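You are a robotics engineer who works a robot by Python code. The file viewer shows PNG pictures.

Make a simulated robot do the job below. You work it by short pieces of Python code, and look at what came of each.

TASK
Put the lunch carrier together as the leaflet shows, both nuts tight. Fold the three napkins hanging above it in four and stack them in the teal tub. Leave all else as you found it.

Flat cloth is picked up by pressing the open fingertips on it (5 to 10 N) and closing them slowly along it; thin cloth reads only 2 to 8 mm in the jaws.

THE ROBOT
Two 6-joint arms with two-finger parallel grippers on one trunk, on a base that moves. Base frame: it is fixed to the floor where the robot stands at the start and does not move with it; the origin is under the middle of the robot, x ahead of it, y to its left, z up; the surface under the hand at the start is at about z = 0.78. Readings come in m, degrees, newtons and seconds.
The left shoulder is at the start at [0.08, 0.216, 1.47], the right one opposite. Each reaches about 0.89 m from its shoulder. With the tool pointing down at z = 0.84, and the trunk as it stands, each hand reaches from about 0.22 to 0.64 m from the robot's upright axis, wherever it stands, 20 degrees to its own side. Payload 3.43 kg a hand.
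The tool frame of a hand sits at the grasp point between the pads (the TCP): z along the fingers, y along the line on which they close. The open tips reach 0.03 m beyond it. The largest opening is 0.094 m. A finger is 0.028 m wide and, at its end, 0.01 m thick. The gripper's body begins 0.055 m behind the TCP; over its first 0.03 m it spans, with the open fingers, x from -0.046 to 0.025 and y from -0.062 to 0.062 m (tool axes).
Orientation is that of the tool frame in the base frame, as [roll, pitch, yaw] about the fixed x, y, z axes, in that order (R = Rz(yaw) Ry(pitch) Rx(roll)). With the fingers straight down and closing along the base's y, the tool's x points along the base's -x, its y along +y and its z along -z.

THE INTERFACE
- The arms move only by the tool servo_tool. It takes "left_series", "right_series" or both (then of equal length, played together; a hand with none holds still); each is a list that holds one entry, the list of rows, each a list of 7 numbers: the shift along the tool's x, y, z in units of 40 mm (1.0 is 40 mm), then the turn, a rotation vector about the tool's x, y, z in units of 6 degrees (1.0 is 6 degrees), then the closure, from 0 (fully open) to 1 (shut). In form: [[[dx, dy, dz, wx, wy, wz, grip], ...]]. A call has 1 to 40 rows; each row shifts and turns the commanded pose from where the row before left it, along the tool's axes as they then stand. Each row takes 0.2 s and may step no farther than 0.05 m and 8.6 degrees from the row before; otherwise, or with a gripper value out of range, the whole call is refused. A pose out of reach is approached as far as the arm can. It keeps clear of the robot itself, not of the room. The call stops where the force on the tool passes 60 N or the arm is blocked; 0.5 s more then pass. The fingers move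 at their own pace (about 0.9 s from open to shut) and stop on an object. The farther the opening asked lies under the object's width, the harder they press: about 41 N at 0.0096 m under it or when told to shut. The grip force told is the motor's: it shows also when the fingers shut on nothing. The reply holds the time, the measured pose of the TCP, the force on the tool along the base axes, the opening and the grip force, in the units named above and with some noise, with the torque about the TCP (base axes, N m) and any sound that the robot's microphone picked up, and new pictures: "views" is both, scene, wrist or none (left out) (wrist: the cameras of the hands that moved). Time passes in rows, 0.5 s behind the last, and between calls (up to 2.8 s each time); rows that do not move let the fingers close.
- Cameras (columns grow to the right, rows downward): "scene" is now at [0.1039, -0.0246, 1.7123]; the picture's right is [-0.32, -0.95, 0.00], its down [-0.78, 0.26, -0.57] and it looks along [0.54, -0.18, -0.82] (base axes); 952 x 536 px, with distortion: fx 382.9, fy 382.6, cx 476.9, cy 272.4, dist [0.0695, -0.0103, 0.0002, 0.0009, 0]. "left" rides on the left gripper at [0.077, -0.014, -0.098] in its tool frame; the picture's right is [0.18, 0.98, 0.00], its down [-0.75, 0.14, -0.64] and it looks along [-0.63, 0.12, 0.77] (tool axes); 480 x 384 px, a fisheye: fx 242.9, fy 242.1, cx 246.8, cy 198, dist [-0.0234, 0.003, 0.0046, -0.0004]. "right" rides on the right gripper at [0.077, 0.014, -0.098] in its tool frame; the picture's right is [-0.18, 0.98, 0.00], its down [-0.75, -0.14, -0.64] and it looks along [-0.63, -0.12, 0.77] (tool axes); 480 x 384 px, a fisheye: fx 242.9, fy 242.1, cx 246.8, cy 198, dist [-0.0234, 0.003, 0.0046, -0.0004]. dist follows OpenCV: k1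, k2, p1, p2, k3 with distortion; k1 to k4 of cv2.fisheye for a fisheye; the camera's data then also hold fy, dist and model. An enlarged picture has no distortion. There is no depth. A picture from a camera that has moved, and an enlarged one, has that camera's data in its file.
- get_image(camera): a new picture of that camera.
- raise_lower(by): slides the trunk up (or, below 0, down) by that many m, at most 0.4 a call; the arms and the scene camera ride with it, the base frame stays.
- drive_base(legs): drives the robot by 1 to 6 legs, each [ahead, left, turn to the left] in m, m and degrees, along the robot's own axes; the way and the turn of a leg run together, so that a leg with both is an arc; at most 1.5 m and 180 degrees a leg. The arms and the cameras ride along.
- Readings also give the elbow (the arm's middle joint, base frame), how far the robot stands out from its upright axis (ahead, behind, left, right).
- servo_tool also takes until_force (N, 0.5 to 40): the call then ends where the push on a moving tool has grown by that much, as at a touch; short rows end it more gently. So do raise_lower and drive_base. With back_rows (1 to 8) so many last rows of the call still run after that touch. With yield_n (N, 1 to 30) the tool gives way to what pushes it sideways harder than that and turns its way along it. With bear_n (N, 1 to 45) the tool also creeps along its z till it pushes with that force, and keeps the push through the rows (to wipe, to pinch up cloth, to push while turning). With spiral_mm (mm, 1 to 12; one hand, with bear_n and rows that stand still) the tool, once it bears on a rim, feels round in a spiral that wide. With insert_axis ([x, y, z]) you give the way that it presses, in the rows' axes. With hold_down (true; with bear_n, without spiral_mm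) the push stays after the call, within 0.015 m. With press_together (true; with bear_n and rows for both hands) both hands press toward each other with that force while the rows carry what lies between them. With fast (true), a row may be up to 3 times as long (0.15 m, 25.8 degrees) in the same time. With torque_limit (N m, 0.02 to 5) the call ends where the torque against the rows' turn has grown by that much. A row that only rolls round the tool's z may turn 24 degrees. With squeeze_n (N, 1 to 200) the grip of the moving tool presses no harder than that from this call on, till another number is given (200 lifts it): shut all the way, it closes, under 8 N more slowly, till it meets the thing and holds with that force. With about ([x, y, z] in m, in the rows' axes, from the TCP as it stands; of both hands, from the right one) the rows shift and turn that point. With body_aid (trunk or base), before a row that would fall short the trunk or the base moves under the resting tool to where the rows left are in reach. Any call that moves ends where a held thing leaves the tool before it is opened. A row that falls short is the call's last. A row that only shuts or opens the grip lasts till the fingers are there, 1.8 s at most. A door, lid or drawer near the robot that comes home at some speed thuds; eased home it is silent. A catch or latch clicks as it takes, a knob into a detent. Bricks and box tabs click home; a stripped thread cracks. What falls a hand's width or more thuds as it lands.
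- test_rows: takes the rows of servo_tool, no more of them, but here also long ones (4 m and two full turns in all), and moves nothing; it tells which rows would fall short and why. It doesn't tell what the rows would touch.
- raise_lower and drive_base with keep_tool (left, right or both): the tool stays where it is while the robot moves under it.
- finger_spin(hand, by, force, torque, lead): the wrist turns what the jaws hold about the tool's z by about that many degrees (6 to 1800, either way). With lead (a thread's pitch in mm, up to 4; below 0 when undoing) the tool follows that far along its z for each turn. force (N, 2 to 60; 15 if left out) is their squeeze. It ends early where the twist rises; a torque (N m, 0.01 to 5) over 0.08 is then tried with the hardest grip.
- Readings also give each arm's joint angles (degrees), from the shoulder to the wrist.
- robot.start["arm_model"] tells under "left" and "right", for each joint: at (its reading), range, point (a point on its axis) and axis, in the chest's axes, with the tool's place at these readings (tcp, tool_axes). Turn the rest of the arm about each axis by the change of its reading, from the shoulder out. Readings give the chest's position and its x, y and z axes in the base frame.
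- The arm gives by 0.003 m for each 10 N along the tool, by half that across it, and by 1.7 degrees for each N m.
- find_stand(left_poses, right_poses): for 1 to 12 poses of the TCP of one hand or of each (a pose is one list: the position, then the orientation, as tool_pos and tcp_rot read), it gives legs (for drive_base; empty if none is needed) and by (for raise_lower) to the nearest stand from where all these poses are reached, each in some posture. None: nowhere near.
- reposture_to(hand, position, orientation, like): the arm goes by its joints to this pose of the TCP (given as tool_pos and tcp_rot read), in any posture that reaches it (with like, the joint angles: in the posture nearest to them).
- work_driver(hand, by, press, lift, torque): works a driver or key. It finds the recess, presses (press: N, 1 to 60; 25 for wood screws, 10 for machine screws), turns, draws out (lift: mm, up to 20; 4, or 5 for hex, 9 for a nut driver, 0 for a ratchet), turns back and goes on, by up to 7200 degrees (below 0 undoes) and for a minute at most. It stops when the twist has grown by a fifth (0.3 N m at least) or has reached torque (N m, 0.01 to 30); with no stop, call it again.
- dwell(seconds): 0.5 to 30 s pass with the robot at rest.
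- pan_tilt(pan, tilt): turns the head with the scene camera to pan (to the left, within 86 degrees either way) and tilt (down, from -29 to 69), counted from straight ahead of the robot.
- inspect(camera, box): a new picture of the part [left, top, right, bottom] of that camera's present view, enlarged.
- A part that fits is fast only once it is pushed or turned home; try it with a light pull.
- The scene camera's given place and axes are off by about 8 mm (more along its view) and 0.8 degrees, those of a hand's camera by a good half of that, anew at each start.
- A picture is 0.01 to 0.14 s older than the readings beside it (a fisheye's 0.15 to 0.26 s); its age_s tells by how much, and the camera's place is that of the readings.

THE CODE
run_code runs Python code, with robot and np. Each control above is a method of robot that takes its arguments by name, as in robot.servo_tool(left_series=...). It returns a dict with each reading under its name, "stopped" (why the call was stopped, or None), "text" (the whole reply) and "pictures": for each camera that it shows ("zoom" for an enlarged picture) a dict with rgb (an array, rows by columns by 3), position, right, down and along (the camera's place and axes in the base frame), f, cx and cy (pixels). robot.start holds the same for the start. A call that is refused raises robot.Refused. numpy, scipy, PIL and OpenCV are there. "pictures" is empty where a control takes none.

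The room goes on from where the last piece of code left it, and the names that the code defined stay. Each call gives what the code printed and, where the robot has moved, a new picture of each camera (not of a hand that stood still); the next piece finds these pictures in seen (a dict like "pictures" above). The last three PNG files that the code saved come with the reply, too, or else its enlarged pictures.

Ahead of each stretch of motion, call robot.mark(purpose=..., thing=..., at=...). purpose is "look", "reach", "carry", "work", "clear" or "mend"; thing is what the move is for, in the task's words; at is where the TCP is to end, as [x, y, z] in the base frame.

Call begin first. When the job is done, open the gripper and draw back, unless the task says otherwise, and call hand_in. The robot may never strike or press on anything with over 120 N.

Request:
begin()

```text
The code runs in /workdir/runs/start0.
t: 0.0
left_tool_pos: [0.4581, -0.0522, 0.9998]
left_tcp_rot: [180.0, 0.0, 179.9]
left_wrist_force: [0.0, 0.0, 0.0]
left_torque: [0.0, 0.0, 0.0]
left_finger_gap: 0.0939
left_finger_force: 0.1
left_joint angles: [-35.3, 18.6, 0.0, 90.1, 0.0, -108.7, 35.3]
left_elbow: [0.203, 0.129, 1.138]
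right_tool_pos: [0.3393, -0.3115, 0.9998]
right_tcp_rot: [-180.0, 0.1, 180.0]
right_wrist_force: [0.0, 0.0, 0.0]
right_torque: [0.0, 0.0, 0.0]
right_finger_gap: 0.0939
right_finger_force: 0.0
right_joint angles: [20.3, -10.3, 0.0, 124.8, 0.0, -114.5, -20.3]
right_elbow: [0.054, -0.206, 1.107]
trunk travel left (down, up): [-0.801, 0.039]
robot x, y, heading: [0.0013, -0.0015, -0.0]
stands out: [0.51, 0.33, 0.31, 0.37]
chest position: [0.0002, -0.0001, 1.4698]
chest axes: [[1.0, 0.0, -0.0002], [0.0, 1.0, 0.0001], [0.0002, -0.0001, 1.0]]
head pan, tilt: [-18.4, 55.5]
at 0 s; pictures: scene, right, left
```

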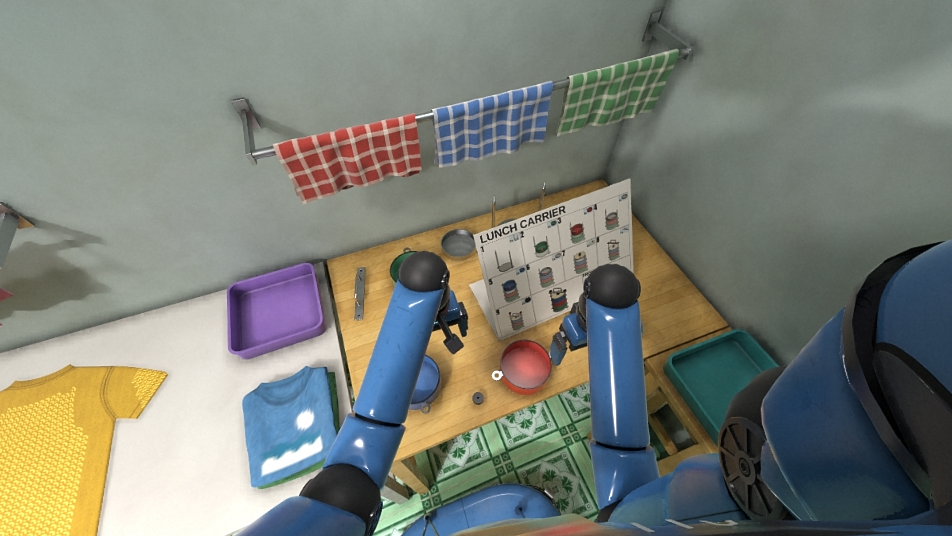

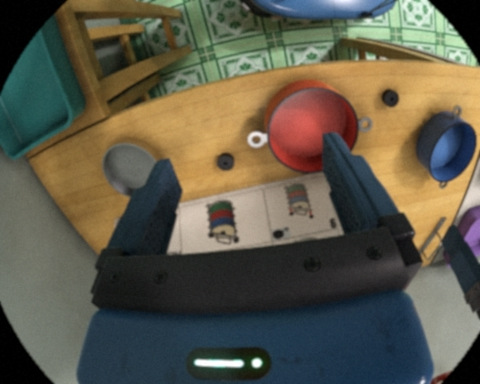

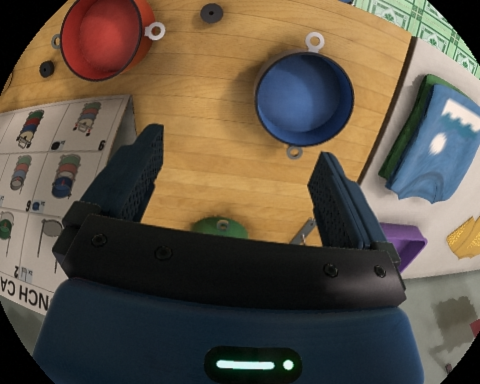

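```python
print(robot.start.keys())
print(robot.start['arm_model'])
for k,v in robot.start['pictures'].items():
    print(k, {a:(b if a!='rgb' else b.shape) for a,b in v.items()})
r=robot.inspect(camera='scene', box=[465,170,645,345])
print(r['text'])
print({a:(b if a!='rgb' else b.shape) for a,b in r['pictures']['zoom'].items()})
```

```text
dict_keys(['stopped', 'text', 't', 'left_tool_pos', 'left_tcp_rot', 'left_wrist_force', 'left_torque', 'left_finger_gap', 'left_finger_force', 'left_joint angles', 'left_elbow', 'right_tool_pos', 'right_tcp_rot', 'right_wrist_force', 'right_torque', 'right_finger_gap', 'right_finger_force', 'right_joint angles', 'right_elbow', 'trunk travel left (down, up)', 'robot x, y, heading', 'stands out', 'chest position', 'chest axes', 'head pan, tilt', 'pictures', 'arm_model'])
{'left': {'at': [-35.33, 18.58, 0.0, 90.15, -0.01, -108.73, 35.27], 'range': [[-107.0, 107.0], [-66.0, 124.0], [0.0, 0.0], [2.0, 147.0], [-164.0, 164.0], [-115.0, 115.0], [-172.0, 172.0]], 'point': [[0.0797, 0.2157, 0.1021], [0.0798, 0.2157, 0.0002], [0.108, 0.1957, -0.1028], [0.2026, 0.1286, -0.3315], [0.2909, 0.0661, -0.3339], [0.4577, -0.0521, -0.2646], [0.4577, -0.0521, -0.3346]], 'axis': [[-0.0002, 0.0001, 1.0], [-0.5783, -0.8158, 0.0], [0.0, 0.0, 0.0], [-0.5783, -0.8158, 0.0], [-0.7726, 0.5476, -0.3213], [-0.5782, -0.8159, -0.0002], [-0.0002, -0.0001, 1.0]], 'slides': [False, False, False, False, False, False, False], 'tcp': [0.4577, -0.0521, -0.4696], 'tool_axes': [[-1.0, 0.001, -0.0002], [0.001, 1.0, 0.0001], [0.0002, 0.0001, -1.0]]}, 'right': {'at': [20.32, -10.26, 0.0, 124.84, 0.04, -114.5, -20.33], 'range': [[-107.0, 107.0], [-66.0, 124.0], [0.0, 0.0], [2.0, 147.0], [-164.0, 164.0], [-115.0, 115.0], [-172.0, 172.0]], 'point': [[0.0797, -0.2155, 0.1021], [0.0798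, -0.2155, 0.0002], [0.0616, -0.2088, -0.1068], [0.0534, -0.2058, -0.363], [0.1545, -0.2432, -0.3544], [0.3387, -0.3114, -0.2645], [0.3388, -0.3114, -0.3345]], 'axis': [[0.0002, -0.0001, -1.0], [-0.3473, -0.9378, 0.0], [0.0, 0.0, 0.0], [-0.3473, -0.9378, 0.0], [0.8528, -0.3158, 0.416], [-0.347, -0.9379, -0.0006], [0.0015, 0.0001, -1.0]], 'slides': [False, False, False, False, False, False, False], 'tcp': [0.339, -0.3114, -0.4695], 'tool_axes': [[-1.0, -0.0005, -0.0015], [-0.0005, 1.0, 0.0001], [0.0015, 0.0001, -1.0]]}}
scene {'position': array([ 0.1039, -0.0246,  1.7123]), 'right': array([-0.3155, -0.9489,  0.    ]), 'down': array([-0.7819,  0.2599, -0.5666]), 'along': array([ 0.5376, -0.1787, -0.824 ]), 'f': 382.9, 'cx': 476.9, 'cy': 272.4, 'fy': 382.6, 'dist': array([ 0.0695, -0.0103,  0.0002,  0.0009,  0.    ]), 'model': 'radial', 'age_s': 0.103, 'rgb': (536, 952, 3)}
right {'position': array([ 0.2623, -0.297 ,  1.0975]), 'right': array([ 1.850e-01,  9.827e-01, -8.000e-04]), 'down': array([ 0.7527, -0.1413,  0.643 ]), 'along': array([ 0.6318, -0.1195, -0.7659]), 'f': 242.9, 'cx': 246.8, 'cy': 198.0, 'fy': 242.1, 'dist': array([-0.0234,  0.003 ,  0.0046, -0.0004]), 'model': 'fisheye', 'age_s': 0.202, 'rgb': (384, 480, 3)}
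left {'position': array([ 0.3812, -0.0671,  1.0972]), 'right': array([-0.1821,  0.9833, -0.0012]), 'down': array([0.7539, 0.1404, 0.6418]), 'along': array([ 0.6312,  0.116 , -0.7669]), 'f': 242.9, 'cx': 246.8, 'cy': 198.0, 'fy': 242.1, 'dist': array([-0.0234,  0.003 ,  0.0046, -0.0004]), 'model': 'fisheye', 'age_s': 0.218, 'rgb': (384, 480, 3)}
3.08 times; it has an f, cx and cy of its own
{'position': array([ 0.1039, -0.0246,  1.7123]), 'right': array([-0.3155, -0.9489,  0.    ]), 'down': array([-0.7819,  0.2599, -0.5666]), 'along': array([ 0.5376, -0.1787, -0.824 ]), 'f': 1177.9, 'cx': 239.1, 'cy': 313.7, 'age_s': 0.103, 'rgb': (537, 952, 3)}
at 0 s; pictures: 002_zoom.png
```

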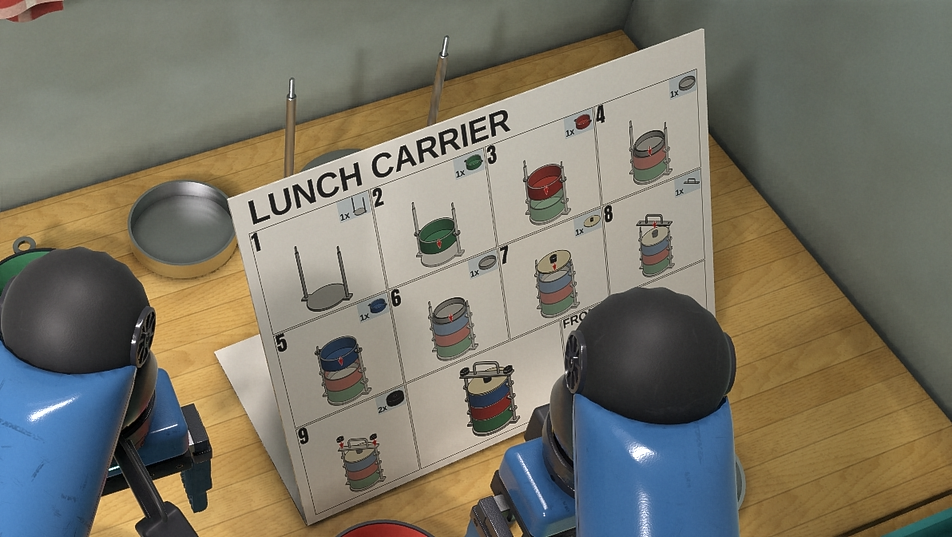

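```python
from PIL import Image
def save(p,name): 
    Image.fromarray(np.ascontiguousarray(p['rgb'] if isinstance(p,dict) else p)).save(name)
def zoom(cam,box,name=None):
    r=robot.inspect(camera=cam, box=[int(b) for b in box]); p=r['pictures']['zoom']
    if name: save(p,name)
    return p
z1=zoom('scene',[475,205,565,275],'a.png')
z2=zoom('scene',[550,180,640,260],'b.png')
z3=zoom('scene',[490,265,590,340],'c.png')
```

```text
at 0 s; pictures: a.png, b.png, c.png
```

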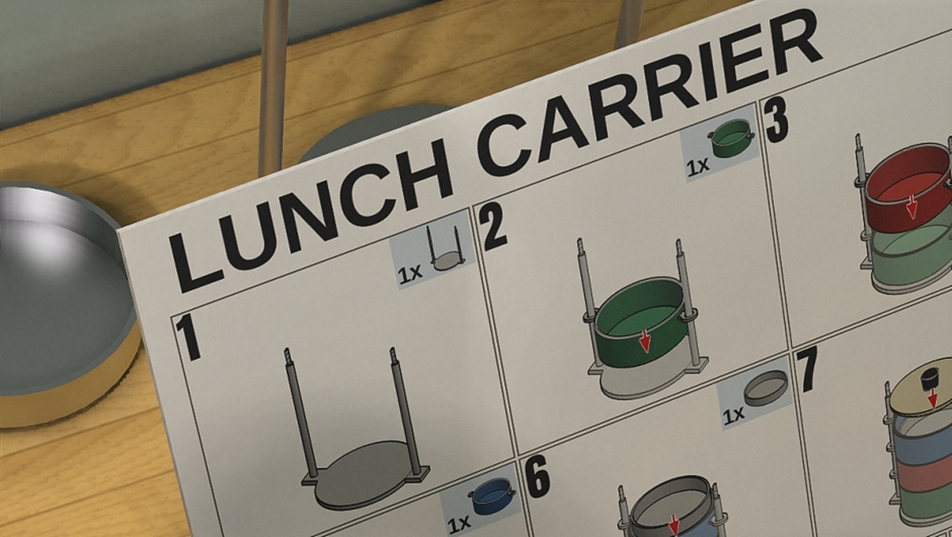

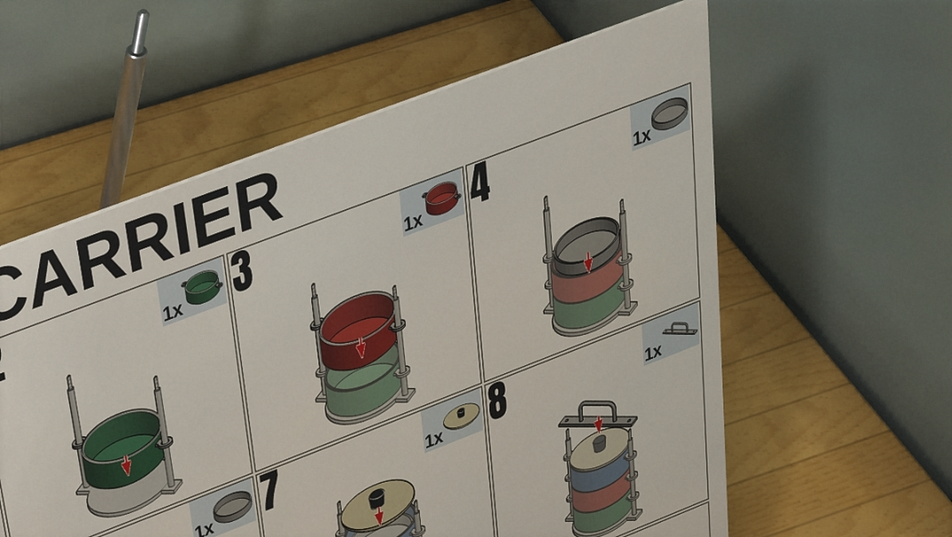

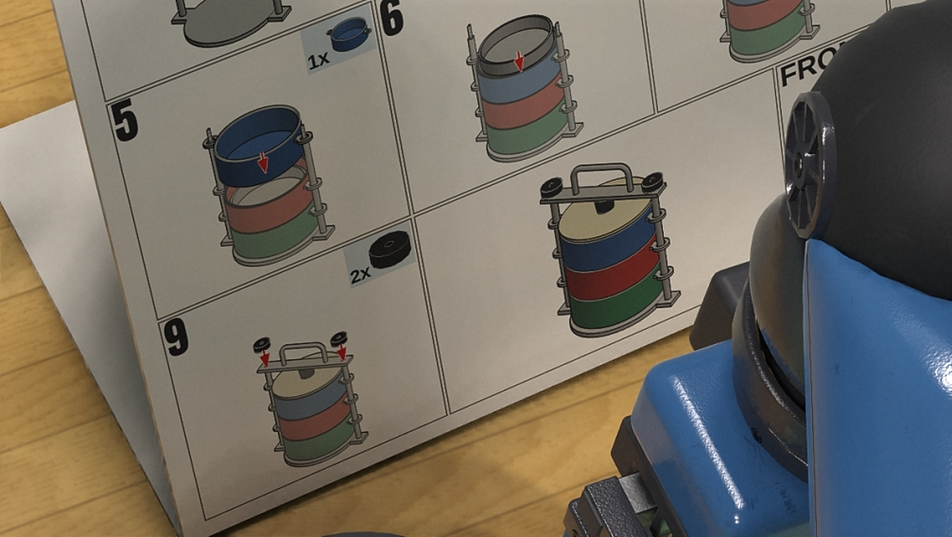

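```python
z1=zoom('scene',[320,180,560,350],'a.png')
z2=zoom('scene',[370,310,610,450],'b.png')
z3=zoom('scene',[560,230,800,450],'c.png')
```

```text
at 0 s; pictures: a.png, b.png, c.png
```

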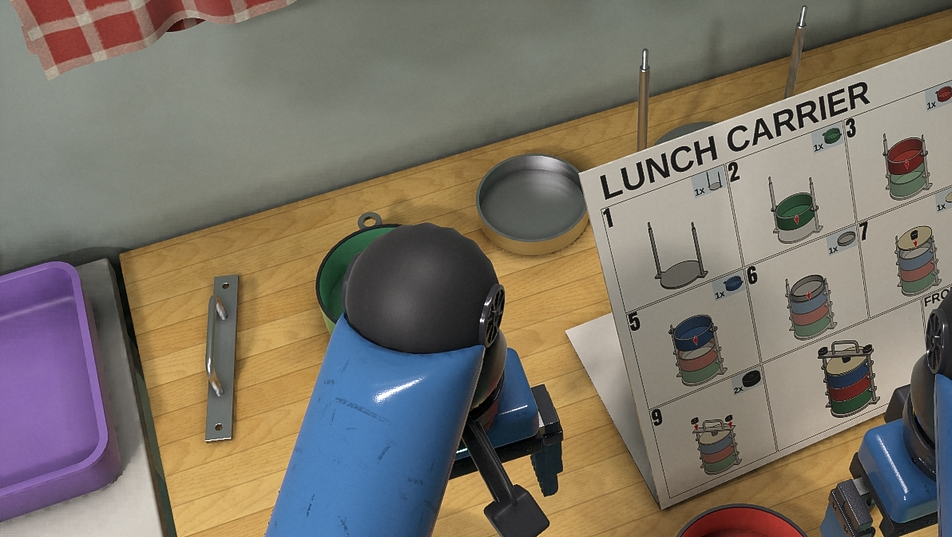

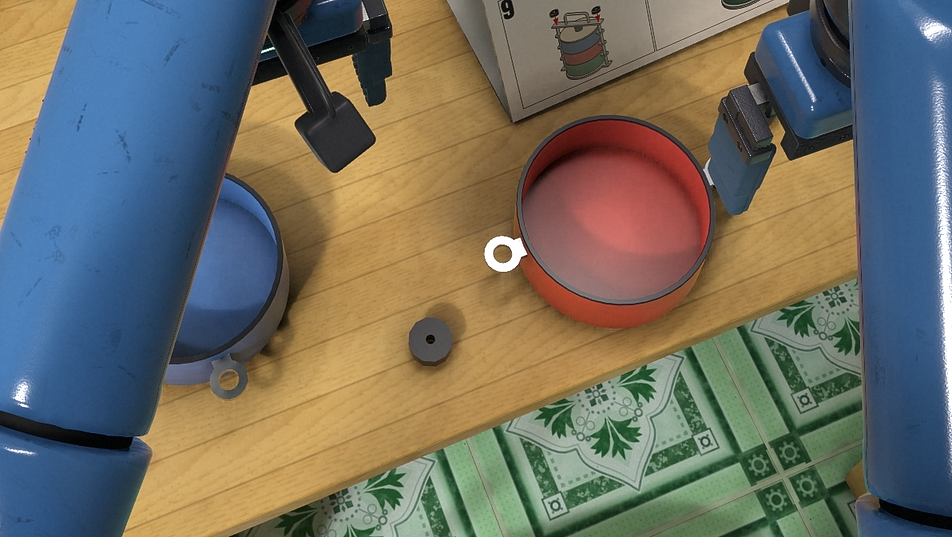

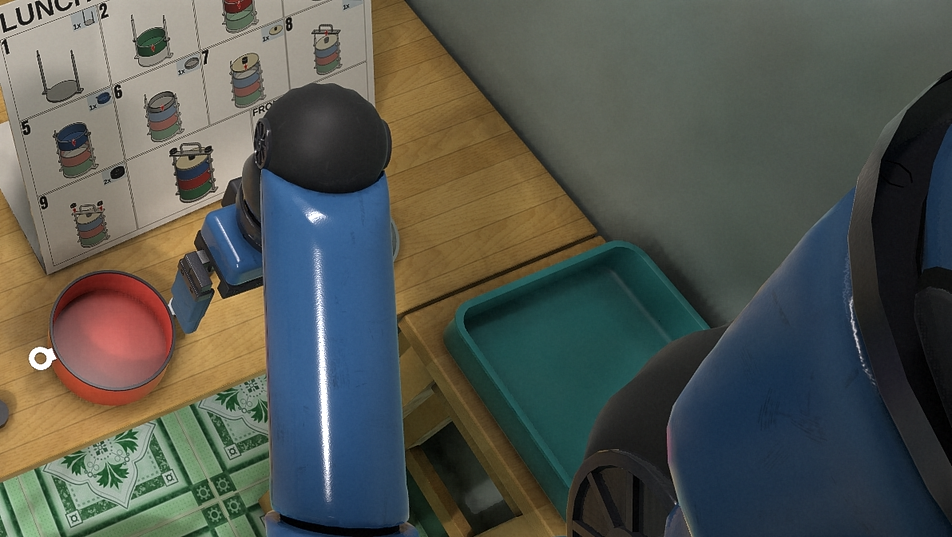

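```python
z1=zoom('right',[80,60,420,300],'a.png')
z2=zoom('left',[0,0,400,290],'b.png')
z3=zoom('scene',[220,20,720,230],'c.png')
```

```text
at 0 s; pictures: a.png, b.png, c.png
```

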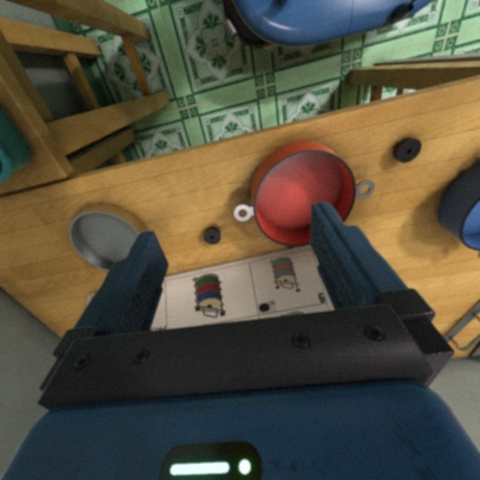

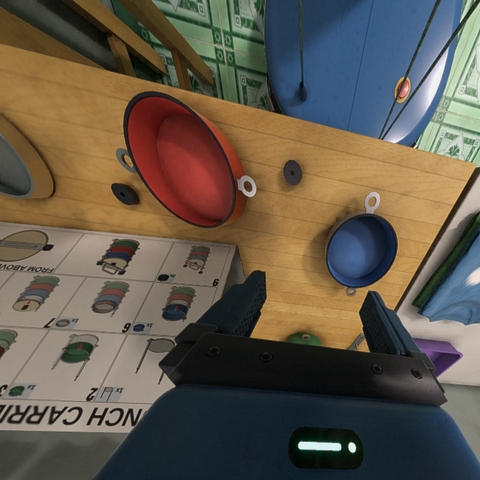

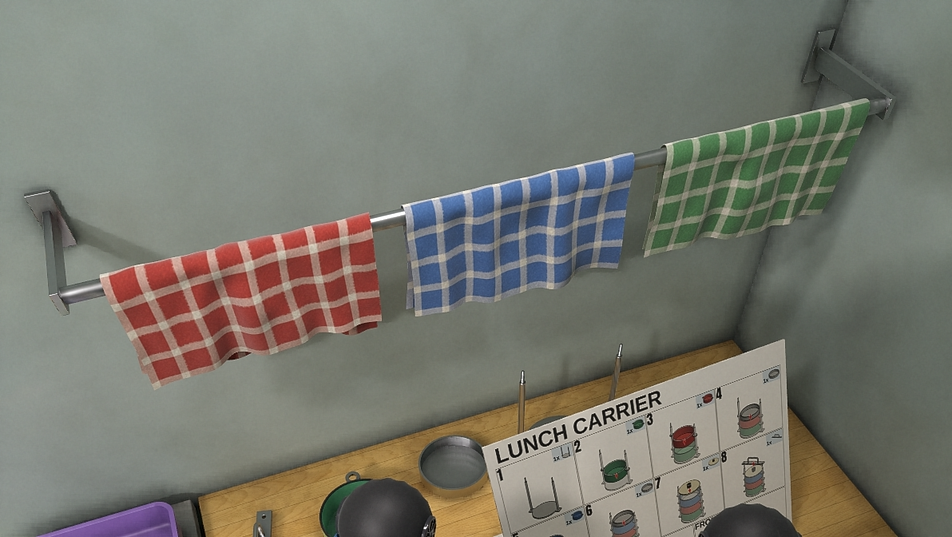

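```python
import cv2
from scipy.spatial.transform import Rotation as Rot
np.set_printoptions(precision=4,suppress=True)
def ray(p,u,v):
    fx=p['f']; fy=p.get('fy',fx); cx=p['cx']; cy=p['cy']
    K=np.array([[fx,0,cx],[0,fy,cy],[0,0,1.]])
    pt=np.array([[[u,v]]],float)
    m=p.get('model')
    if m=='fisheye':
        xd=(u-cx)/fx; yd=(v-cy)/fy; td=np.hypot(xd,yd); k=p['dist']; t=td
        for _ in range(20):
            t=td/(1+k[0]*t**2+k[1]*t**4+k[2]*t**6+k[3]*t**8)
        if td<1e-9: d=np.array([0,0,1.])
        else: d=np.array([np.sin(t)*xd/td,np.sin(t)*yd/td,np.cos(t)])
    elif m=='radial':
        x,y=cv2.undistortPointsIter(pt,K,np.array(p['dist']),None,None,(3,100,1e-9))[0,0]; d=np.array([x,y,1.])
    else:
        d=np.array([(u-cx)/fx,(v-cy)/fy,1.])
    w=d[0]*np.array(p['right'])+d[1]*np.array(p['down'])+d[2]*np.array(p['along'])
    return np.array(p['position'],float), w/np.linalg.norm(w)
def onz(p,u,v,z):
    o,d=ray(p,u,v); return o+d*(z-o[2])/d[2]
def onx(p,u,v,x):
    o,d=ray(p,u,v); return o+d*(x-o[0])/d[0]
def proj(p,P):
    P=np.atleast_2d(np.array(P,float)); q=P-np.array(p['position'])
    c=np.stack([q@np.array(p['right']),q@np.array(p['down']),q@np.array(p['along'])],1)
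    fx=p['f']; fy=p.get('fy',fx); m=p.get('model')
    if m=='fisheye':
        r=np.hypot(c[:,0],c[:,1]); t=np.arctan2(r,c[:,2]); k=p['dist']
        td=t*(1+k[0]*t**2+k[1]*t**4+k[2]*t**6+k[3]*t**8)
        x=td*c[:,0]/np.maximum(r,1e-12); y=td*c[:,1]/np.maximum(r,1e-12)
    else:
        x=c[:,0]/c[:,2]; y=c[:,1]/c[:,2]
        if m=='radial':
            k1,k2,p1,p2,k3=p['dist']; r2=x*x+y*y; s=1+k1*r2+k2*r2**2+k3*r2**3
            x,y=x*s+2*p1*x*y+p2*(r2+2*x*x), y*s+p1*(r2+2*y*y)+2*p2*x*y
    return np.stack([fx*x+p['cx'],fy*y+p['cy']],1)
def tri(obs):
    A=np.zeros((3,3)); b=np.zeros(3); R=[ray(*o) for o in obs]
    for o,d in R:
        M=np.eye(3)-np.outer(d,d); A+=M; b+=M@o
    P=np.linalg.solve(A,b)
    return P,[float(np.linalg.norm(np.cross(P-o,d))) for o,d in R]
S0=robot.start['pictures']['scene']; L0=robot.start['pictures']['left']; R0=robot.start['pictures']['right']
print('nut1',tri([(S0,478.5,398),(L0,212,13),(R0,390,97)]))
print('redear',tri([(S0,497,375.5),(L0,156,31),(R0,365,124)]))
print('blue ear',tri([(S0,426.5,409.5),(L0,315,41),(R0,458,109)]))
print('nut2',tri([(L0,46,69),(R0,226,161)]))
for n,(u,v) in dict(backleft=(327,260),backright=(605,179),frontright=(730,327),front1=(400,462),leafL=(500,340),leafback=(470,285),dish=(458,250),handle1=(361,271),handle2=(359,316)).items():
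    print(n,onz(S0,u,v,0.78))
z1=zoom('left',[0,90,140,290],'a.png')
z2=zoom('scene',[430,170,560,270],'b.png')
```

```text
nut1 (array([ 0.3635, -0.1125,  0.7944]), [0.003538142113131718, 0.0013061438420275688, 0.002774774476404816])
redear (array([ 0.3898, -0.1673,  0.8252]), [0.0029220627332070264, 0.0014793796608172079, 0.002259426422270887])
blue ear (array([0.3716, 0.0079, 0.8207]), [0.005455290638461568, 0.0028974770461956314, 0.0031289990530148134])
nut2 (array([ 0.4342, -0.3599,  0.8002]), [0.00020470300811967996, 0.00020470300811988972])
backleft [0.8966 0.1849 0.78  ]
backright [ 0.9476 -0.7775  0.78  ]
frontright [ 0.3381 -0.8011  0.78  ]
front1 [0.2899 0.09   0.78  ]
leafL [ 0.4882 -0.2163  0.78  ]
leafback [ 0.6765 -0.1939  0.78  ]
dish [ 0.81  -0.198  0.78 ]
handle1 [0.8247 0.0957 0.78  ]
handle2 [0.6767 0.1234 0.78  ]
at 0 s; pictures: a.png, b.png
```

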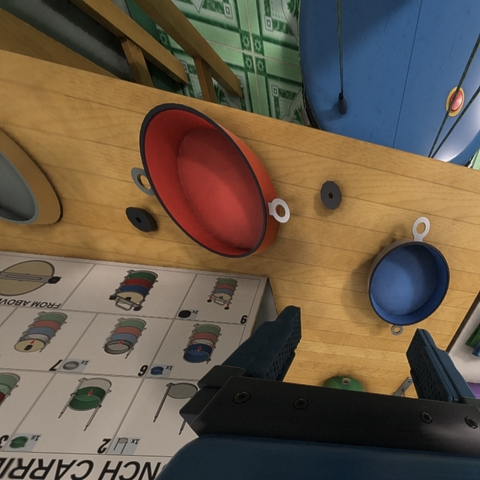

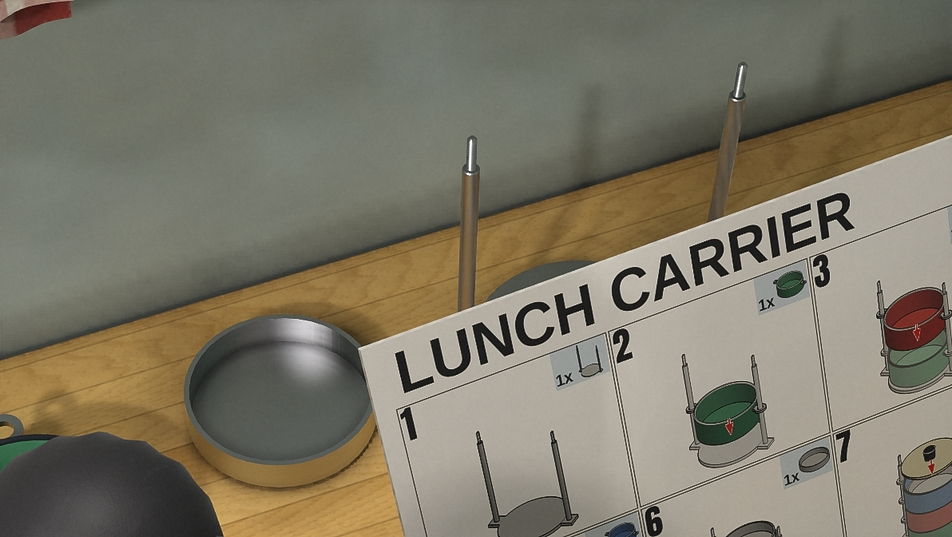

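```python
import time
A=onz(S0,327,260,0.78); B=onz(S0,605,179,0.78)
t=(B-A)/np.linalg.norm(B-A); n=np.array([-t[1],t[0],0]); print('along wall',t,'normal',n,np.degrees(np.arctan2(n[1],n[0])))
def onplane(p,u,v,P0,n):
    o,d=ray(p,u,v); return o+d*((P0-o)@n)/(d@n)
for off in (0.01,0.03):
    print('brk L',onplane(S0,243,108,A+n*off,n),'brk R',onplane(S0,651,31,A+n*off,n))
zr=onplane(S0,243,108,A+n*0.02,n)[2]
for nm,(u,v) in dict(railL=(252,156),railR=(688,52),red1=(275,147),red2=(415,118),b1=(433,113),b2=(551,85),g1=(569,80),g2=(677,54)).items():
    print(nm,onz(S0,u,v,zr))
Pr=onz(S0,252,156,zr)
for nm,(u,v) in dict(red1=(302,203),red2=(421,169),b1=(439,167),b2=(544,140),g1=(557,136),g2=(652,110)).items():
    print('low',nm,onplane(S0,u,v,Pr-n*0.01,n))
# leaflet
print(tri([(S0,500,340),(L0,132,95)]))
mid=(onz(S0,500,340,0.78)+onz(S0,470,285,0.78))/2
print('leaf top',onplane(S0,473.5,234,mid,n),onplane(S0,630.5,179,mid,n))
# base front
print('base',onz(S0,490,486,0.3),onz(R0,320,18,0.3), tri([(S0,510,486),(R0,320,18)]))
print('tub',[onz(S0,u,v,0.8) for u,v in [(667,357),(738,328),(716,445)]])
print(robot.find_stand(right_poses=[[0.8,-0.35,0.9,180,0,180]]))
```

```text
along wall [ 0.053  -0.9986  0.    ] normal [0.9986 0.053  0.    ] 3.0381359813728985
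brk L [0.9065 0.1856 1.2627] brk R [ 0.9566 -0.7579  1.2457]
brk L [0.9263 0.1908 1.2517] brk R [ 0.9776 -0.7759  1.2342]
railL [0.7632 0.1751 1.2572]
railR [ 0.8222 -0.7627  1.2572]
red1 [0.7775 0.1365 1.2572]
red2 [ 0.7887 -0.124   1.2572]
b1 [ 0.7937 -0.1618  1.2572]
b2 [ 0.8088 -0.4241  1.2572]
g1 [ 0.8132 -0.4678  1.2572]
g2 [ 0.8237 -0.736   1.2572]
low red1 [0.7553 0.1361 1.1378]
low red2 [ 0.7687 -0.1174  1.1494]
low b1 [ 0.7709 -0.1579  1.1426]
low b2 [ 0.7846 -0.4165  1.1412]
low g1 [ 0.7864 -0.4502  1.1427]
low g2 [ 0.8002 -0.7099  1.143 ]
(array([ 0.489 , -0.217 ,  0.7734]), [0.0018824686279246426, 0.0018824686279247456])
leaf top [ 0.5808 -0.1759  1.1211] [ 0.5997 -0.5328  1.145 ]
base [ 0.2275 -0.1094  0.3   ] [ 0.2442 -0.0635  0.3   ] (array([ 0.2201, -0.139 ,  0.5322]), [0.030290324661443067, 0.030290324661442995])
tub [array([ 0.3107, -0.5874,  0.8   ]), array([ 0.3248, -0.8012,  0.8   ]), array([ 0.1102, -0.5673,  0.8   ])]
{'stopped': None, 'text': 'legs: [[0.15, -0.225, 0.0], [0.0, 0.0, 30.0]]\nby: -0.1', 'legs': [[0.15, -0.225, 0.0], [0.0, 0.0, 30.0]], 'by': -0.1, 'pictures': {}}
at 0 s; pictures: scene
```

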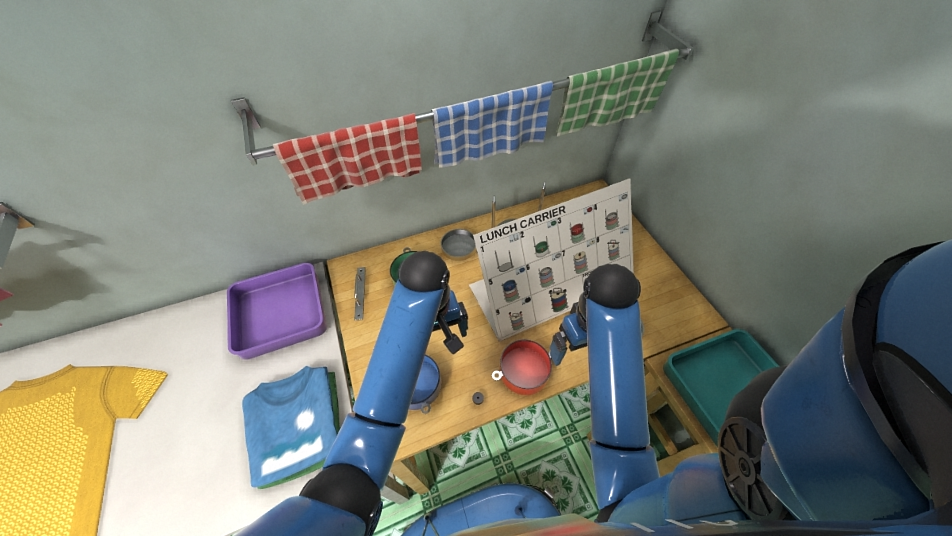

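```python
za=zoom('scene',[470,330,570,410],'a.png')
zb=zoom('scene',[470,170,570,250],'b.png')
zc=zoom('scene',[330,235,450,325],'c.png')
for z in (za,zb,zc): print(z['f'],z['cx'],z['cy'],z['position'])
```

```text
2592.4 186.1 -387.8 [ 0.1039 -0.0246  1.7123]
2579.5 187.0 687.1 [ 0.1039 -0.0246  1.7123]
2284.3 990.4 222.9 [ 0.1039 -0.0246  1.7123]
at 0 s; pictures: a.png, b.png, c.png
```

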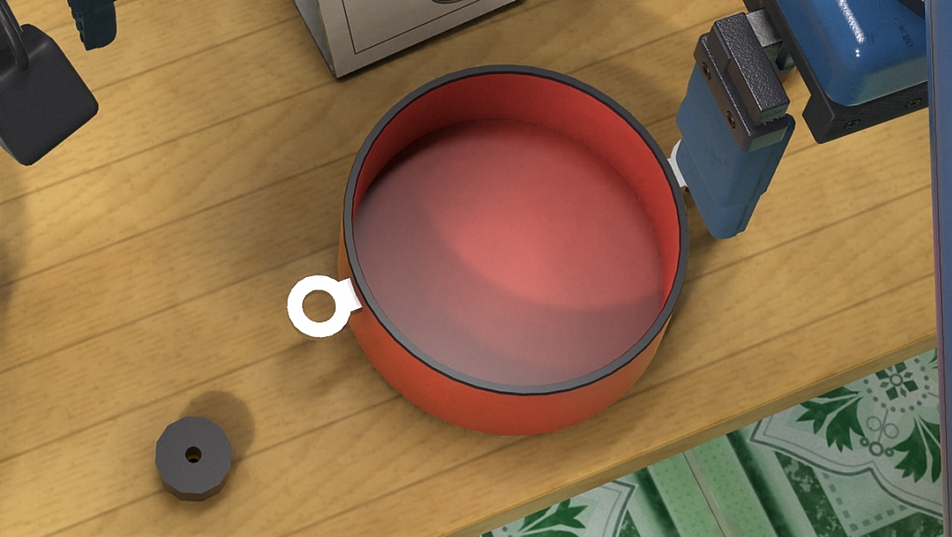

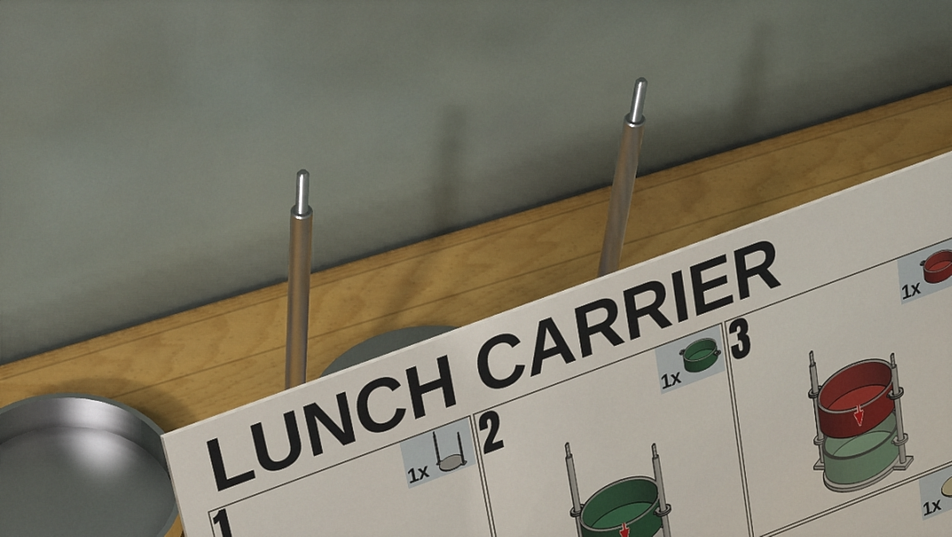

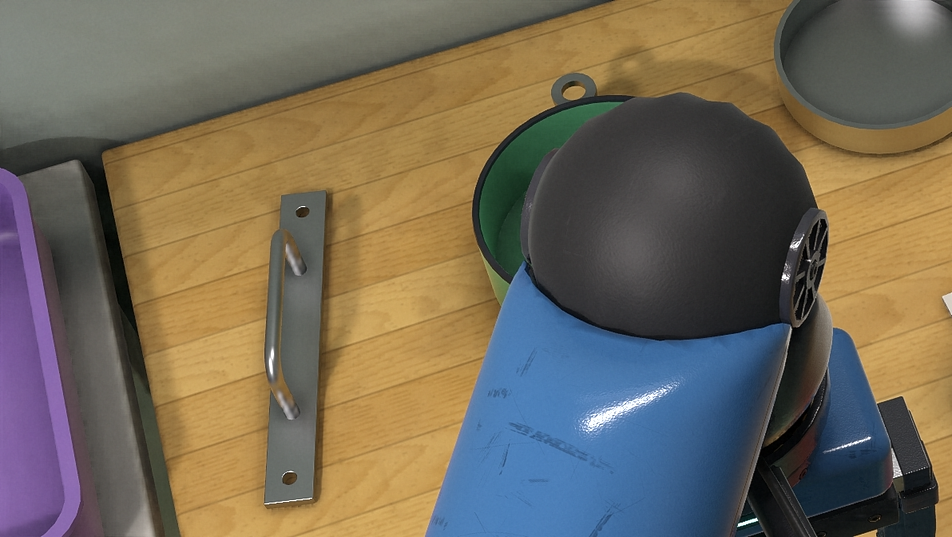

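```python
def circfit(P):
    P=np.array(P); A=np.c_[2*P[:,0],2*P[:,1],np.ones(len(P))]; b=(P[:,:2]**2).sum(1)
    s=np.linalg.lstsq(A,b,rcond=None)[0]; r=np.sqrt(s[2]+s[0]**2+s[1]**2)
    return s[:2],r,np.abs(np.hypot(P[:,0]-s[0],P[:,1]-s[1])-r).max()
def circ(p,pts,z): return circfit([onz(p,u,v,z) for u,v in pts])
print('red rim',circ(za,[(343,215),(505,65),(689,240),(530,394),(393,112),(640,125),(400,343),(645,348)],0.83))
print('red rim in',circ(za,[(352,215),(505,73),(680,240),(530,386)],0.83))
print('red bottom',[onz(za,u,v,0.78) for u,v in [(515,435),(410,400),(620,393)]])
print('ear',circ(za,[(302,306),(336,306),(319,290),(319,323)],0.823),circ(za,[(287,306),(319,275),(319,337)],0.823))
print('nut',circ(za,[(155,455),(231,455),(193,417),(193,492)],0.792),circ(za,[(185,455),(201,455),(193,447),(193,463)],0.792), onz(za,193,502,0.78))
h1=onz(zc,302.5,211,0.784);h2=onz(zc,289.5,478,0.784);print('handle holes',h1,h2,np.linalg.norm(h1-h2))
print('hole',circ(zc,[(281.5,478),(297.5,478),(289.5,471),(289.5,485)],0.784),'width',np.linalg.norm(onz(zc,264,502,0.784)-onz(zc,314,498,0.784)))
for zt in (0.95,0.97,0.99,1.01):
    a=onz(zb,303,172,zt);b=onz(zb,641,80,zt);print(zt,a,b,np.linalg.norm(a-b), onz(zb,297,385,0.78), 'rod d',np.linalg.norm(onz(zb,291,213,zt-.02)-onz(zb,313,213,zt-.02)),np.linalg.norm(onz(zb,296,190,zt-.01)-onz(zb,309.5,190,zt-.01)))
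print('base disc',circ(zb,[(321,377),(345,349),(380,332),(420,326),(455,327)],0.785))
print('green',circ(zc,[(472,205),(482,255),(490,155),(540,112),(620,95)],0.83),onz(zc,573,91,0.823))
zd=zoom('scene',[430,200,530,280],'a.png')
ze=zoom('scene',[570,300,680,380],'b.png')
```

```text
red rim (array([ 0.392, -0.244]), np.float64(0.060861328548786384), np.float64(0.0010165547412640252))
red rim in (array([ 0.3923, -0.2438]), np.float64(0.058048556420652576), np.float64(5.1720205534261376e-05))
red bottom [array([ 0.3355, -0.2258,  0.78  ]), array([ 0.3592, -0.1946,  0.78  ]), array([ 0.3376, -0.2676,  0.78  ])]
ear (array([ 0.3883, -0.1684]), np.float64(0.005963275680170518), np.float64(1.6452494892570634e-05)) (array([ 0.3885, -0.1684]), np.float64(0.011176772719480728), np.float64(4.000272335602517e-15))
nut (array([ 0.3621, -0.113 ]), np.float64(0.013241937068390768), np.float64(0.0001454122506443275)) (array([ 0.3618, -0.1129]), np.float64(0.0028053327662276805), np.float64(1.1554353076009827e-05)) [ 0.3496 -0.1088  0.78  ]
handle holes [0.8238 0.0949 0.784 ] [0.6763 0.1234 0.784 ] 0.15020087052755654
hole (array([0.6763, 0.1234]), np.float64(0.003665729496255598), np.float64(1.7178533629619297e-06)) width 0.02249769895835083
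0.95 [ 0.8326 -0.3176  0.95  ] [ 0.8391 -0.4737  0.95  ] 0.15617694004517757 [ 0.8616 -0.3317  0.78  ] rod d 0.009268318386116968 0.005654359362597908
0.97 [ 0.8135 -0.31    0.97  ] [ 0.8198 -0.4619  0.97  ] 0.15207942095701868 [ 0.8616 -0.3317  0.78  ] rod d 0.009031367896889885 0.005507930271244879
0.99 [ 0.7944 -0.3023  0.99  ] [ 0.8005 -0.4501  0.99  ] 0.14798190186885976 [ 0.8616 -0.3317  0.78  ] rod d 0.008794417407662803 0.005361501179891799
1.01 [ 0.7753 -0.2946  1.01  ] [ 0.7812 -0.4383  1.01  ] 0.14388438278070081 [ 0.8616 -0.3317  0.78  ] rod d 0.008557466918435808 0.005215072088538788
base disc (array([ 0.8195, -0.3842]), np.float64(0.05726819652352595), np.float64(0.0006013266525393621))
green (array([ 0.7508, -0.0466]), np.float64(0.06167622997638716), np.float64(0.0004180191290601293)) [ 0.8236 -0.0474  0.823 ]
at 0 s; pictures: a.png, b.png
```

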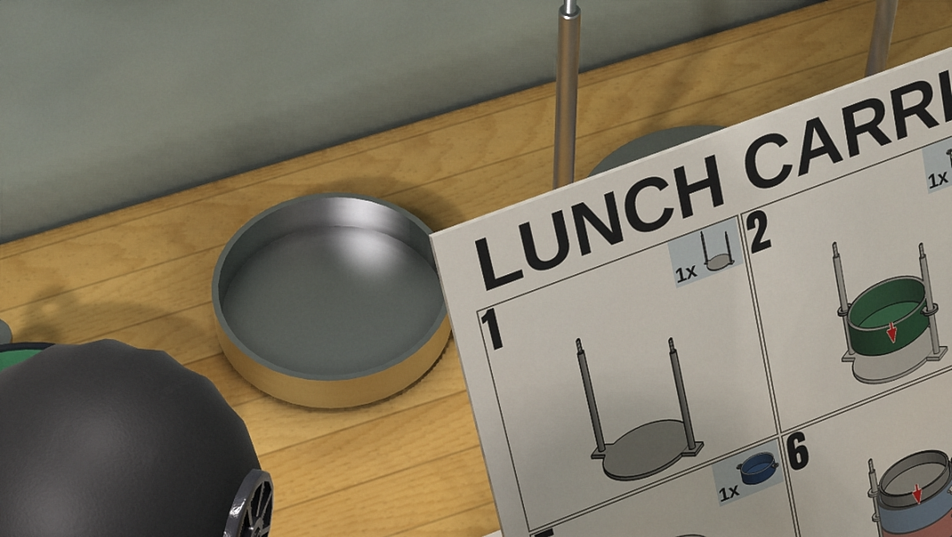

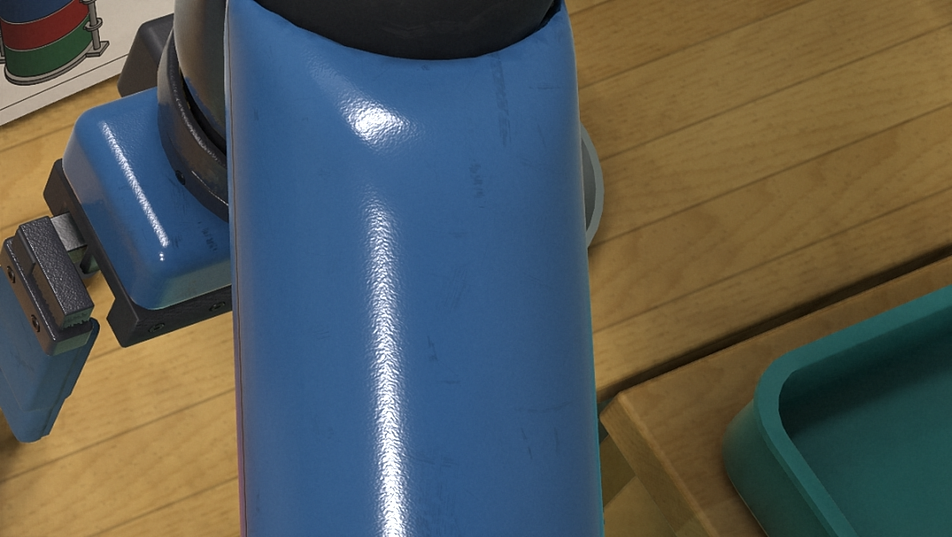

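```python
print('dish',circ(zd,[(212,292),(330,191),(340,381),(250,362),(430,345),(255,214),(410,211)],0.805),circ(zd,[(220,292),(330,197),(338,375),(255,358)],0.805),circ(zd,[(340,408),(260,392),(410,388),(222,350)],0.78))
print('red bottom',circ(za,[(515,435),(410,402),(620,393),(460,428),(570,425),(360,335)],0.78))
zf=zoom('scene',[360,370,760,536],'a.png')
zg=zoom('right',[200,0,400,40],'b.png')
zh=zoom('left',[250,0,450,30],'c.png')
```

```text
dish (array([ 0.8181, -0.2037]), np.float64(0.055604101454119016), np.float64(0.001076825486587163)) (array([ 0.818 , -0.2034]), np.float64(0.05194465489553373), np.float64(0.0013847931106398884)) (array([ 0.8222, -0.2048]), np.float64(0.05597421522746608), np.float64(0.0006473060797916805))
red bottom (array([ 0.3899, -0.2431]), np.float64(0.057491618411880774), np.float64(0.0004742658195520874))
at 0 s; pictures: a.png, b.png, c.png
```

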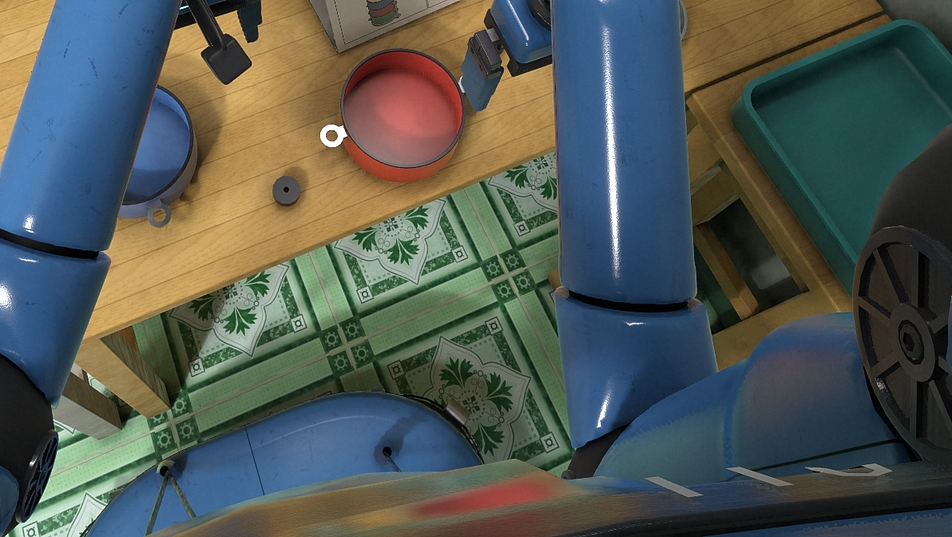

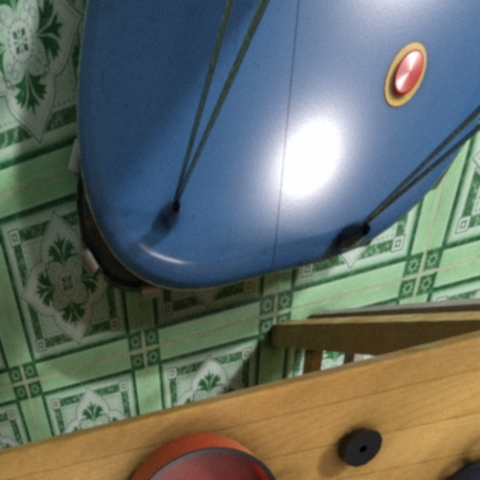

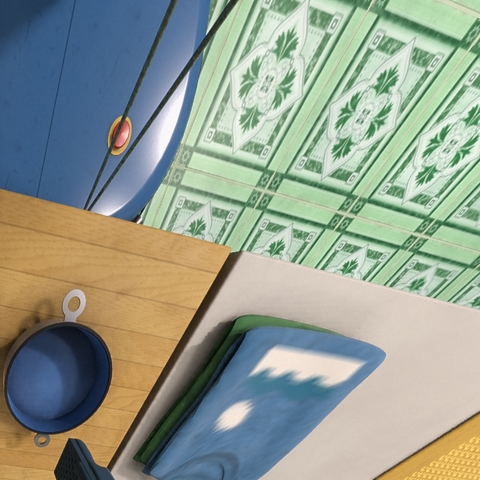

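```python
print('hookR',tri([(zf,387,452),(zg,174,210)]))
print('hookL',tri([(zf,165,469),(zg,362,229)]))
print('estop',tri([(zh,120,135),(zg,406,74)]))
print('wheel',tri([(zf,455,412),(zg,90,262)]))
print('leg foot',[onz(zf,u,v,0) for u,v in [(150,417),(170,408)]],[onz(zg,u,v,0) for u,v in [(273,322),(272,347)]])
for z in (0.15,0.25):
    print(z,[onz(zf,u,v,z)[:2] for u,v in [(85,530),(120,488),(165,458),(245,425),(320,398),(380,392),(440,415),(480,460)]])
    print(z,[onz(zg,u,v,z)[:2] for u,v in [(85,20),(78,130),(90,215),(125,270),(190,290),(275,272),(380,235),(440,180)]])
print('table corner',tri([(zh,232,252),(zf,88,340)]), onz(zh,232,252,0.78))
print('stool',[onz(zf,u,v,0.76) for u,v in [(688,97),(838,310)]],onz(zf,550,280,0))
print('tub corner',tri([(S0,738,329),(R0,12,157)]))
```

```text
hookR (array([ 0.1485, -0.1692,  0.3257]), [0.010303329895076497, 0.010303329895076532])
hookL (array([0.2182, 0.0994, 0.3237]), [0.007819861264995872, 0.007819861264995965])
estop (array([0.094 , 0.1319, 0.2994]), [0.00018992029443737376, 0.00018992029443733432])
wheel (array([ 0.1651, -0.2941,  0.1875]), [0.008846537844138662, 0.00884653784413863])
leg foot [array([0.3115, 0.1308, 0.    ]), array([0.3136, 0.0974, 0.    ])] [array([0.3271, 0.1082, 0.    ]), array([0.3738, 0.1116, 0.    ])]
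0.15 [array([0.1896, 0.2341]), array([0.2219, 0.1778]), array([0.2369, 0.1091]), array([ 0.2401, -0.0108]), array([ 0.2383, -0.1254]), array([ 0.2177, -0.2119]), array([ 0.1626, -0.2838]), array([ 0.0933, -0.3151])]
0.15 [array([-0.0683, -0.2492]), array([ 0.0214, -0.279 ]), array([ 0.1123, -0.2775]), array([ 0.1909, -0.2267]), array([ 0.2407, -0.1085]), array([0.2453, 0.0475]), array([0.231, 0.225]), array([0.1824, 0.3038])]
0.25 [array([0.1841, 0.2176]), array([0.2144, 0.1649]), array([0.2284, 0.1006]), array([ 0.2313, -0.0117]), array([ 0.2297, -0.119 ]), array([ 0.2104, -0.1999]), array([ 0.1589, -0.2672]), array([ 0.094 , -0.2965])]
0.25 [array([-0.0335, -0.2542]), array([ 0.0468, -0.2809]), array([ 0.1282, -0.2796]), array([ 0.1985, -0.2341]), array([ 0.243 , -0.1284]), array([0.2471, 0.0112]), array([0.2343, 0.1699]), array([0.1909, 0.2404])]
table corner (array([0.3023, 0.1062, 0.8263]), [0.021909748097179285, 0.021909748097179268]) [0.3072 0.1553 0.78  ]
stool [array([ 0.3285, -0.5533,  0.76  ]), array([ 0.101, -0.572,  0.76 ])] [ 0.2949 -0.5699  0.    ]
tub corner (array([ 0.3145, -0.7912,  0.807 ]), [0.006191979413002477, 0.006191979413002538])
at 0 s; pictures: none, as the robot has not moved
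```

```python
o1,d1=ray(S0,473.5,234); _,d2=ray(S0,630.5,179); nn=np.cross(d1,d2); nn/=np.linalg.norm(nn)
pl=[onplane(L0,u,v,o1,nn) for u,v in [(2,291),(22,302),(44,313)]]; print('leaf top pts',pl)
zt=np.mean([q[2] for q in pl]); print(onz(S0,473.5,234,zt),onz(S0,630.5,179,zt))
print('leaf bottom', onz(za,337,77,0.78),onz(za,515,3,0.78),onz(ze,2,124,0.78))
AM=robot.start['arm_model']
def fk(hand,q,chest=None):
    m=AM[hand]; T=np.eye(4); pts=[]
    for i in range(7):
        p=np.array(m['point'][i]); pts.append(T[:3,:3]@p+T[:3,3])
        a=np.array(m['axis'][i]); 
        if np.linalg.norm(a)<0.5: continue
        R=Rot.from_rotvec(a/np.linalg.norm(a)*np.radians(q[i]-m['at'][i])).as_matrix()
        Ti=np.eye(4); Ti[:3,:3]=R; Ti[:3,3]=p-R@p; T=T@Ti
    p=T[:3,:3]@np.array(m['tcp'])+T[:3,3]; R=T[:3,:3]@np.array(m['tool_axes']).T
    pts=np.array(pts)
    if chest is not None:
        cp,cR=chest; p=cp+cR@p; R=cR@R; pts=cp+pts@cR.T
    return p,R,pts
from scipy.optimize import least_squares
IDX=[0,1,3,4,5,6]
def ik(hand,p,R,q0,chest):
    rg=np.array(AM[hand]['range'])[IDX]
    def f(x):
        q=np.zeros(7); q[IDX]=x; pp,RR,_=fk(hand,q,chest)
        return np.r_[(pp-p)*1000,Rot.from_matrix(RR@R.T).as_rotvec()*200,(x-np.array(q0)[IDX])*1e-3]
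    x0=np.clip(np.array(q0,float)[IDX],rg[:,0]+1e-3,rg[:,1]-1e-3)
    s=least_squares(f,x0,bounds=(rg[:,0],rg[:,1]),xtol=1e-6,ftol=1e-6,max_nfev=40)
    q=np.zeros(7); q[IDX]=s.x
    return q,np.linalg.norm(s.fun[:3]),np.degrees(np.linalg.norm(s.fun[3:6])/200)
def Rz(a): return Rot.from_euler('z',a,degrees=True).as_matrix()
def Ry(a): return Rot.from_euler('y',a,degrees=True).as_matrix()
def Rx(a): return Rot.from_euler('x',a,degrees=True).as_matrix()
DOWN=np.diag([-1.,1,-1])
def Rtool(yaw=0,tilt=0,spin=0):
    # fingers down, tilted by `tilt` toward heading `yaw`; spin about world-up-ish tool axis (left positive)
    return Rz(yaw)@Ry(-tilt)@Rz(spin)@DOWN
def rpy(R): return Rot.from_matrix(R).as_euler('xyz',degrees=True)
ST=dict(robot.start)
def upd(r):
    for k,v in r.items():
        if k not in('pictures','text'): ST[k]=v
    return r
def pose(h): return np.array(ST[h+'_tool_pos'],float),Rot.from_euler('xyz',ST[h+'_tcp_rot'],degrees=True).as_matrix()
def chest(): return np.array(ST['chest position'],float),np.array(ST['chest axes'],float).T
def mkchest(x,y,h,z): return np.array([x,y,z]),Rz(h)
print(fk('left',ST['left_joint angles'],chest())[:2],Rtool())
for st in [(0.13,-0.2,0,1.27),(0.15,-0.21,0,1.3)]:
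  for yaw,tilt in [(-75,75),(-60,70),(-50,70),(-45,60)]:
    print(st,yaw,tilt,ik('left',np.array([0.804,-0.306,0.92]),Rtool(yaw,tilt),[-20,40,0,40,60,-40,0],mkchest(*st)))
```

```text
leaf top pts [array([ 0.668 , -0.3716,  1.0356]), array([ 0.6604, -0.3166,  1.0379]), array([ 0.6535, -0.268 ,  1.0403])]
[ 0.6479 -0.1972  1.0379] [ 0.6933 -0.6287  1.0379]
leaf bottom [ 0.4857 -0.2133  0.78  ] [ 0.4932 -0.291   0.78  ] [ 0.5041 -0.3749  0.78  ]
(array([ 0.458 , -0.0521,  1.    ]), array([[-1.    ,  0.    , -0.0001],
       [ 0.    ,  1.    ,  0.0001],
       [ 0.0001,  0.0001, -1.    ]])) [[-1.  0.  0.]
 [ 0.  1.  0.]
 [ 0.  0. -1.]]
(0.13, -0.2, 0, 1.27) -75 75 (array([-13.5055,  35.2867,   0.    ,  57.2872,  71.7825, -63.3273,
       -79.2292]), np.float64(1.4839805428751353e-05), np.float64(1.1186162186413092e-05))
(0.13, -0.2, 0, 1.27) -60 70 (array([-17.2769,  27.9528,   0.    ,  72.7656,  53.92  , -52.0745,
       -57.6731]), np.float64(9.027249742277077e-06), np.float64(6.523835646937872e-06))
(0.13, -0.2, 0, 1.27) -50 70 (array([-20.313 ,  24.4656,   0.    ,  78.3707,  42.1061, -43.9532,
       -44.0785]), np.float64(1.095999855562706e-05), np.float64(4.090608322253676e-06))
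(0.13, -0.2, 0, 1.27) -45 60 (array([-22.7129,  26.3807,   0.    ,  81.1827,  24.5642, -52.1927,
       -27.2311]), np.float64(1.5483412262901027e-05), np.float64(3.966488900933776e-06))
(0.15, -0.21, 0, 1.3) -75 75 (array([-12.9658,  31.1291,   0.    ,  59.0407,  73.0343, -63.1149,
       -81.9787]), np.float64(1.4825176302095526e-05), np.float64(1.1505210322803914e-05))
(0.15, -0.21, 0, 1.3) -60 70 (array([-16.8624,  23.7398,   0.    ,  74.1188,  56.0427, -50.7678,
       -60.9691]), np.float64(1.0007416782374725e-05), np.float64(7.399763214297246e-06))
(0.15, -0.21, 0, 1.3) -50 70 (array([-20.0215,  20.2486,   0.    ,  79.4695,  44.691 , -41.8831,
       -47.5293]), np.float64(1.1229064578596211e-05), np.float64(5.024521008598598e-06))
(0.15, -0.21, 0, 1.3) -45 60 (array([-22.5354,  21.8553,   0.    ,  82.8659,  25.7188, -49.6919,
       -28.9844]), np.float64(1.575980049247762e-05), np.float64(3.781158082150475e-06))
at 0 s; pictures: none, as the robot has not moved
```

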